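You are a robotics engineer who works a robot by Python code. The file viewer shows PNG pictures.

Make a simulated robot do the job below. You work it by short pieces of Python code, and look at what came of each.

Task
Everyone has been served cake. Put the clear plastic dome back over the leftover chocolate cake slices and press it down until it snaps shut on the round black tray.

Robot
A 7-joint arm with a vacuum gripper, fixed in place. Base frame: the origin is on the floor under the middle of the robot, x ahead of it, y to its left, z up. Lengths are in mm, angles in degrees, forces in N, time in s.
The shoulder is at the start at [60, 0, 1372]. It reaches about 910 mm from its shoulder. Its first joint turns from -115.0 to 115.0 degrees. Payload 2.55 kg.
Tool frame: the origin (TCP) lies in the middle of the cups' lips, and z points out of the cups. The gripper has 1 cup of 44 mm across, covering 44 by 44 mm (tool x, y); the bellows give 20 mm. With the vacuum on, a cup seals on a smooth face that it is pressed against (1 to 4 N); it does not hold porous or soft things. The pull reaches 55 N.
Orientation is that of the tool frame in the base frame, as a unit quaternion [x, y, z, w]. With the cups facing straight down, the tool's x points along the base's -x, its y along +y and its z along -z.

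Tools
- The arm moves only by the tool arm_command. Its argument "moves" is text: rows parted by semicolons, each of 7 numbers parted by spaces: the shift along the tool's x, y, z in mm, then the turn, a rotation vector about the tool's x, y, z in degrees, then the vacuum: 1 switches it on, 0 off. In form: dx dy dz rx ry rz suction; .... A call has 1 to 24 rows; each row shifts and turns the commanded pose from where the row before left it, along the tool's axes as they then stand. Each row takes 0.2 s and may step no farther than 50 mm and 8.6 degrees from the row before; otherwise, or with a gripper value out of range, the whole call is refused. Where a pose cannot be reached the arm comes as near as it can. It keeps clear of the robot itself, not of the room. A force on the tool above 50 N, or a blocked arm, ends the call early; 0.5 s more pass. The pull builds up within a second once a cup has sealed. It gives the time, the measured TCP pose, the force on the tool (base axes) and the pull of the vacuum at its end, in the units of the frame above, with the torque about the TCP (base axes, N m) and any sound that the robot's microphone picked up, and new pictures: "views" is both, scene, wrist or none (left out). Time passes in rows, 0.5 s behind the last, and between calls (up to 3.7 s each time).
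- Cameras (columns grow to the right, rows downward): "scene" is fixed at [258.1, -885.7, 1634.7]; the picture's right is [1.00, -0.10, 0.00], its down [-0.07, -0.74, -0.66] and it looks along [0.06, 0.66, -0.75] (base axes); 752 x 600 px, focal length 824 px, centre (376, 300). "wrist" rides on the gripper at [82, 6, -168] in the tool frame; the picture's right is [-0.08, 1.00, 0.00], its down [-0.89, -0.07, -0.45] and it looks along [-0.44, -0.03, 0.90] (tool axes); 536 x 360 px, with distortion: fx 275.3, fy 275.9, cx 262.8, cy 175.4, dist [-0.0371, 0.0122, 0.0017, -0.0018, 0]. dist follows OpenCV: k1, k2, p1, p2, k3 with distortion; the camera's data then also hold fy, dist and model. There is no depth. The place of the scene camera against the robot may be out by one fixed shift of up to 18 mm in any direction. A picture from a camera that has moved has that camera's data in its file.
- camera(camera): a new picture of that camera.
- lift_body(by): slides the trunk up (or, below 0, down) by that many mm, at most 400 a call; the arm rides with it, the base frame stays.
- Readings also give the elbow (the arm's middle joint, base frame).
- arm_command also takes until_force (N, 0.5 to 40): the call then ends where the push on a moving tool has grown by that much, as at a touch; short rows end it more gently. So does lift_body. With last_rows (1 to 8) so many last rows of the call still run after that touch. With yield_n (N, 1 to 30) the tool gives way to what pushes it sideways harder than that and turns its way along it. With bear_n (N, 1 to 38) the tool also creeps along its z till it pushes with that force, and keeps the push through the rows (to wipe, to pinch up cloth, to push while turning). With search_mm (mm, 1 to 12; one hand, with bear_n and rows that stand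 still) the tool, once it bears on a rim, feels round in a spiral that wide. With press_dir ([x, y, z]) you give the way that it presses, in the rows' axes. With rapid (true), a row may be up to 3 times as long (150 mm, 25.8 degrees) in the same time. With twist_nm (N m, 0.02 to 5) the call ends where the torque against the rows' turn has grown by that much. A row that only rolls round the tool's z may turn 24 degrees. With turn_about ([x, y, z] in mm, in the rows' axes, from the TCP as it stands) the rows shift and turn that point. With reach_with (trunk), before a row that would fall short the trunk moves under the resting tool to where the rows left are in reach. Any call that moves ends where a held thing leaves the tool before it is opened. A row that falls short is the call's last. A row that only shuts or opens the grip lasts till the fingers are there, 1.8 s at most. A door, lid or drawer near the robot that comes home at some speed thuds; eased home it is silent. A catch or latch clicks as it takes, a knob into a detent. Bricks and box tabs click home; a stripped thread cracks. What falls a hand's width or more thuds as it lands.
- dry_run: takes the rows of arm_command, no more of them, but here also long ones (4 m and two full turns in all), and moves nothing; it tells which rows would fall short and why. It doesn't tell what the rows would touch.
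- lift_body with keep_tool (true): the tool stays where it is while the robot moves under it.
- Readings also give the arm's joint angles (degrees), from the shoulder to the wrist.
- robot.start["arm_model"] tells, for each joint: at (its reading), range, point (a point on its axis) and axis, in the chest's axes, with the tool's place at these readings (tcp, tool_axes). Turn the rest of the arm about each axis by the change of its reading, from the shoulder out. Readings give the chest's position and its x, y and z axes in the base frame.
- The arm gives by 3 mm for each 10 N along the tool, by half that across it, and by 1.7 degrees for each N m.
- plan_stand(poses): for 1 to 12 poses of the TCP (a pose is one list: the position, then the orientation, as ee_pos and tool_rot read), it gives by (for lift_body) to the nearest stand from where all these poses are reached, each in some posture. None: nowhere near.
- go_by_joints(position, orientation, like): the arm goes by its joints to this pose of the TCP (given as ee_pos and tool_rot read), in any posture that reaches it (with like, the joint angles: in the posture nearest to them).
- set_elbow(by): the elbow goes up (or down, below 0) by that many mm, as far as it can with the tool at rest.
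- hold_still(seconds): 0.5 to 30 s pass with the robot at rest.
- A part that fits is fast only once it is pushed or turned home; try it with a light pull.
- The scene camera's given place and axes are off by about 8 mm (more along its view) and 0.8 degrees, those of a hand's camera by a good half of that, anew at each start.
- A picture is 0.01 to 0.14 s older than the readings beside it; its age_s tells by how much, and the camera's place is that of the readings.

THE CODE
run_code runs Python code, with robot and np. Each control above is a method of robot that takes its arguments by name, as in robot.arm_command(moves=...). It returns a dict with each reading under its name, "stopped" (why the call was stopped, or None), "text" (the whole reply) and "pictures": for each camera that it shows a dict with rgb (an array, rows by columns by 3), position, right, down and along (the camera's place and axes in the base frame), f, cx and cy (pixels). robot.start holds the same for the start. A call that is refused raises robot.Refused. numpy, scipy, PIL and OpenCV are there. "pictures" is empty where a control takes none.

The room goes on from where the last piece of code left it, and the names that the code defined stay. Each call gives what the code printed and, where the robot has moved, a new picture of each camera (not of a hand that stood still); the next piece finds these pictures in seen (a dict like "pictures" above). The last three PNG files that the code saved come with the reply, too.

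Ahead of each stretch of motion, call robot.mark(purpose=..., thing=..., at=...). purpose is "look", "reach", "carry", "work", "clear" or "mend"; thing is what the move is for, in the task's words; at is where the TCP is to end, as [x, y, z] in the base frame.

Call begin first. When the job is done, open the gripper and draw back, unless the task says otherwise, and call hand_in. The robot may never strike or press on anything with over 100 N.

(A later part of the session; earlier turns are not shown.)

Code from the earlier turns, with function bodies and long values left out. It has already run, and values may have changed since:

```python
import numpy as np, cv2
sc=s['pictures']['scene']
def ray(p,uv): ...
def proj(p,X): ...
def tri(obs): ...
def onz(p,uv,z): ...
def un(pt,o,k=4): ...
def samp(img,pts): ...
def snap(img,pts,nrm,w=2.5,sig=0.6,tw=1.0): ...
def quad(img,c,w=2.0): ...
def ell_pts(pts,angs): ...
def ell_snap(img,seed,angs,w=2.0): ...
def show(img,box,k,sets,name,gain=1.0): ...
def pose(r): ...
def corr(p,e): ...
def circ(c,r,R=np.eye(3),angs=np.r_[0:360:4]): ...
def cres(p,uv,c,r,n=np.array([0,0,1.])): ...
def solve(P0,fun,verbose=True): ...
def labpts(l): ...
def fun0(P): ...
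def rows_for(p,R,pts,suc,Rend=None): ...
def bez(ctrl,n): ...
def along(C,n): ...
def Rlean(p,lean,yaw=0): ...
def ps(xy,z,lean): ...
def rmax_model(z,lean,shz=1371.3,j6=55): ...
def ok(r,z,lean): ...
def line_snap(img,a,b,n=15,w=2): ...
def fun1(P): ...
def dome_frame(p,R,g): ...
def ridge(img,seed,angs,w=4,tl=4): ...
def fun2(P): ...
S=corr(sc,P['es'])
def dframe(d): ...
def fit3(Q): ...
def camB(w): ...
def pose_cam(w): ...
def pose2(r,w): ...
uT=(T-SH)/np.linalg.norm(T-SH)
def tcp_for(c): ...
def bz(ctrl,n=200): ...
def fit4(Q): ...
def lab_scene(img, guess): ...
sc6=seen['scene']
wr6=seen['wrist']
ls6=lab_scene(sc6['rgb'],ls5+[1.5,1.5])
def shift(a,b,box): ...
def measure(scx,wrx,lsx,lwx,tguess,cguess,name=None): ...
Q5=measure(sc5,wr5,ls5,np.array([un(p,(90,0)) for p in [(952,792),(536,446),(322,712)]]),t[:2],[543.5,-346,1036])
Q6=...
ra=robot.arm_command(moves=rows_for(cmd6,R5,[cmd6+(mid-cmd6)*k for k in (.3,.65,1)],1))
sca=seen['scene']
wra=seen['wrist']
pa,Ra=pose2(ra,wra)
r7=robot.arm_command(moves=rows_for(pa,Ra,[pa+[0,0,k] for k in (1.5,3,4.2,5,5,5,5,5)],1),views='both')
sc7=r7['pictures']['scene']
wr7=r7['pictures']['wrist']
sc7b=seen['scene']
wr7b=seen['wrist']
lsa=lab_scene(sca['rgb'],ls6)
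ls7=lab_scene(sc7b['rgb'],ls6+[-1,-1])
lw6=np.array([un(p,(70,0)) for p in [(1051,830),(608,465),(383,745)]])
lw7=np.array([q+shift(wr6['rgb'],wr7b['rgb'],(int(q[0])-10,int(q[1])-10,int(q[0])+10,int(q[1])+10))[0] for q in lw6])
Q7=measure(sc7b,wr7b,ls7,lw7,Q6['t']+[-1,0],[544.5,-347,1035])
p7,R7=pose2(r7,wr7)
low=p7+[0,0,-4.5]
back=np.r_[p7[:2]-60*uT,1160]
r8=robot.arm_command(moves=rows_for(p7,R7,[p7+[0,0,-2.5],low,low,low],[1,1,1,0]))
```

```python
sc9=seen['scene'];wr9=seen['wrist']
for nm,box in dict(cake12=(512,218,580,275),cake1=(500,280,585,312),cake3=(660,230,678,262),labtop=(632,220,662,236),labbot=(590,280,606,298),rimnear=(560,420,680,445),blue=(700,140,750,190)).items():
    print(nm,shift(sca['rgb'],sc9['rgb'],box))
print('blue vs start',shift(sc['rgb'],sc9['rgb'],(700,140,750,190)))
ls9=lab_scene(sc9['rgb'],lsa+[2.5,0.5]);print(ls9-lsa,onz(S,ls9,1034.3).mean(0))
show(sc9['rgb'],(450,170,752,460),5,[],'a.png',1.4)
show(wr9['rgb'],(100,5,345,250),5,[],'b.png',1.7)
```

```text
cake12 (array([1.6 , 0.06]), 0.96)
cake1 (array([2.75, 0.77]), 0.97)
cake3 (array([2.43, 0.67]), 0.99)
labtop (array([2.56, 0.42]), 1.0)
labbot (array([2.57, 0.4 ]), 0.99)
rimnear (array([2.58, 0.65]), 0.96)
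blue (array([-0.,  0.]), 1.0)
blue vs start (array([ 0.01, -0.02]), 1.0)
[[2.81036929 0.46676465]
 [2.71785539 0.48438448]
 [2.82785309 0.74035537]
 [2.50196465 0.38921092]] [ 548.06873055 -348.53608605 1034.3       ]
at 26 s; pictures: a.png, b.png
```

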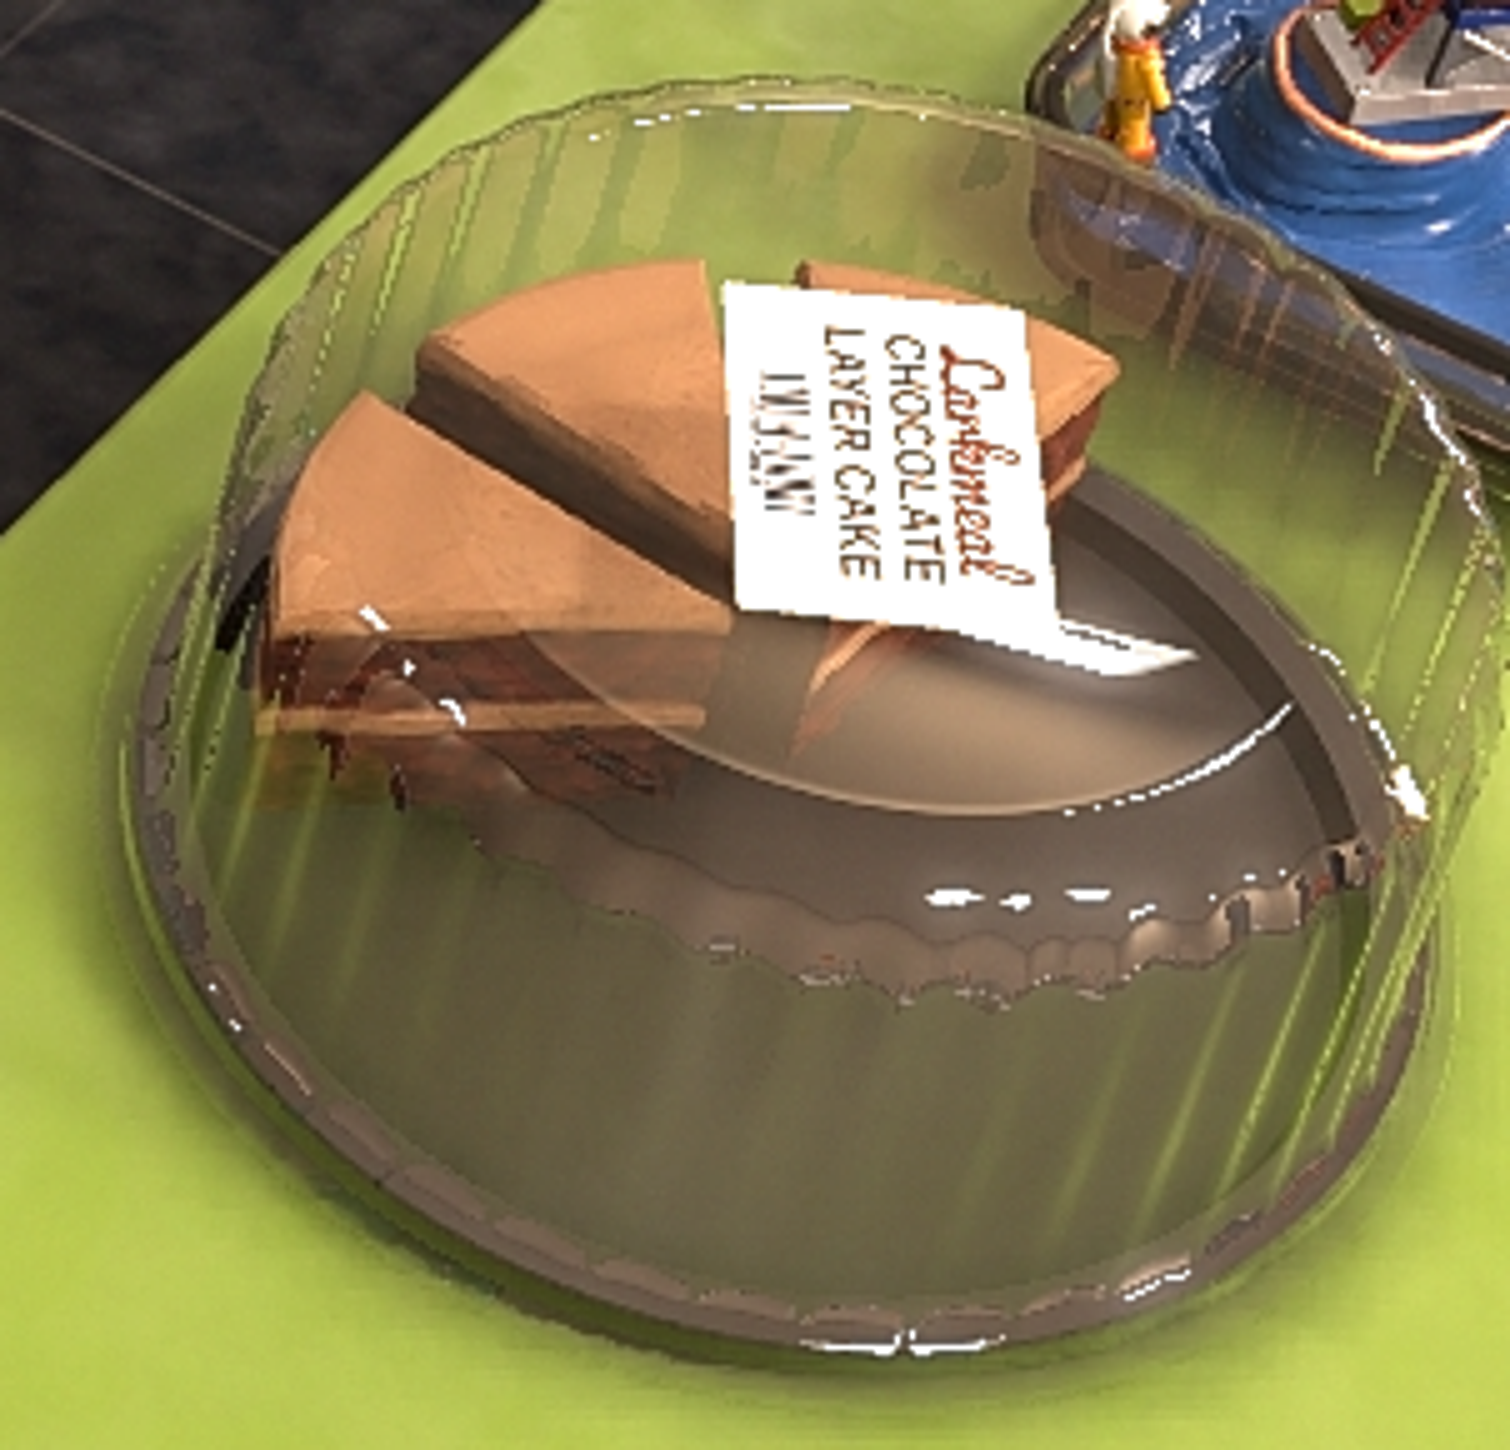

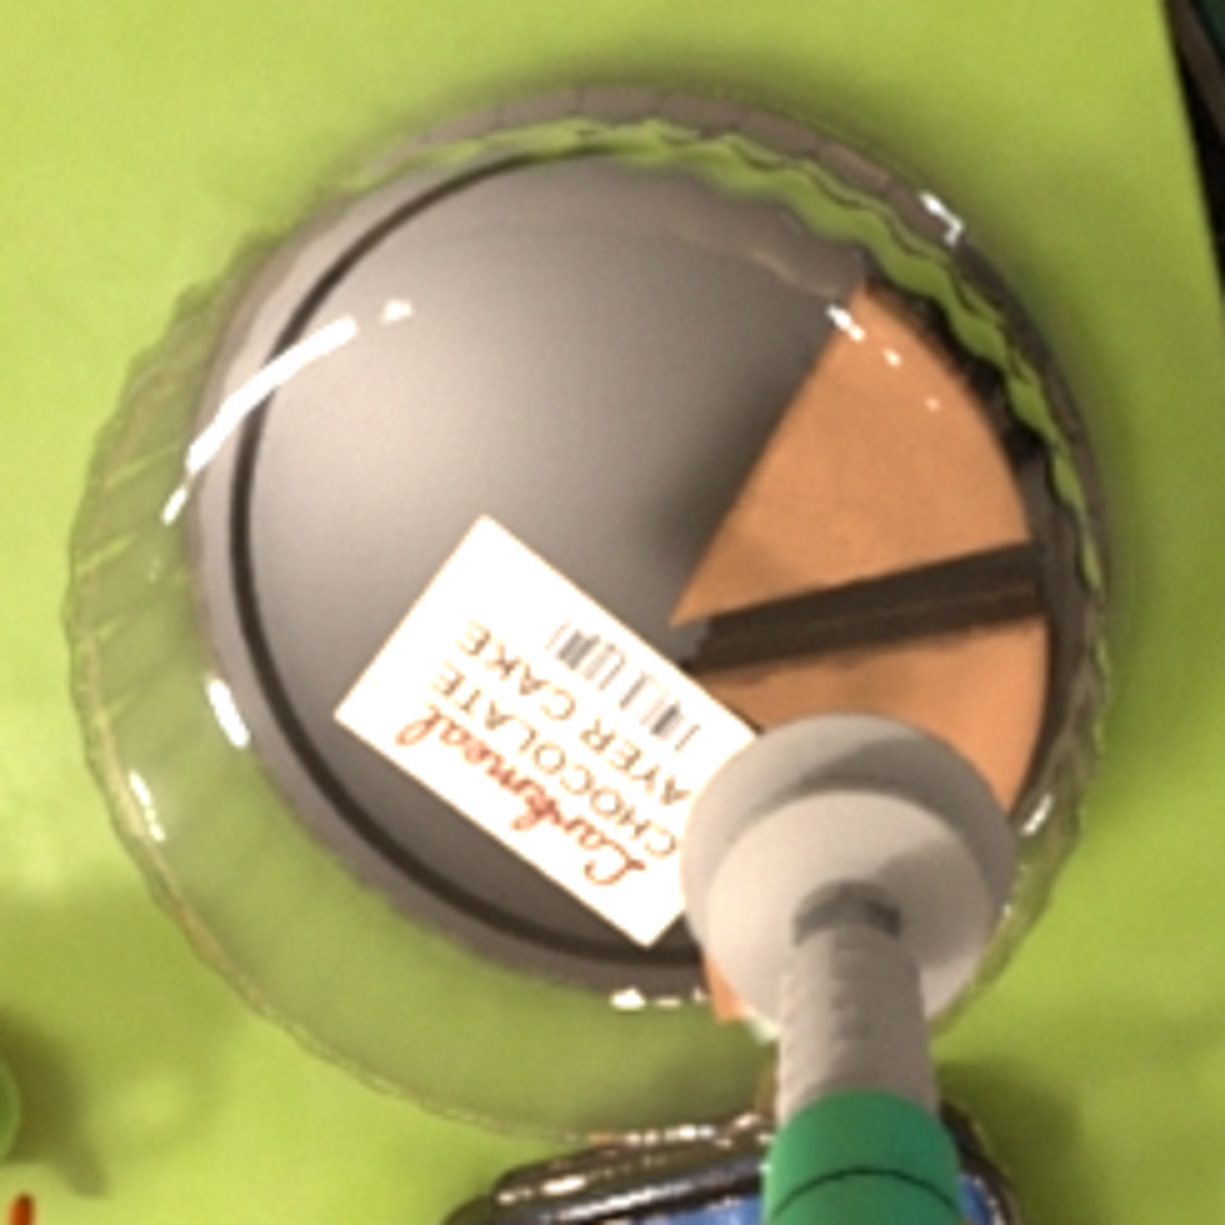

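Request:
hand_in()

```text
Handed in.
```

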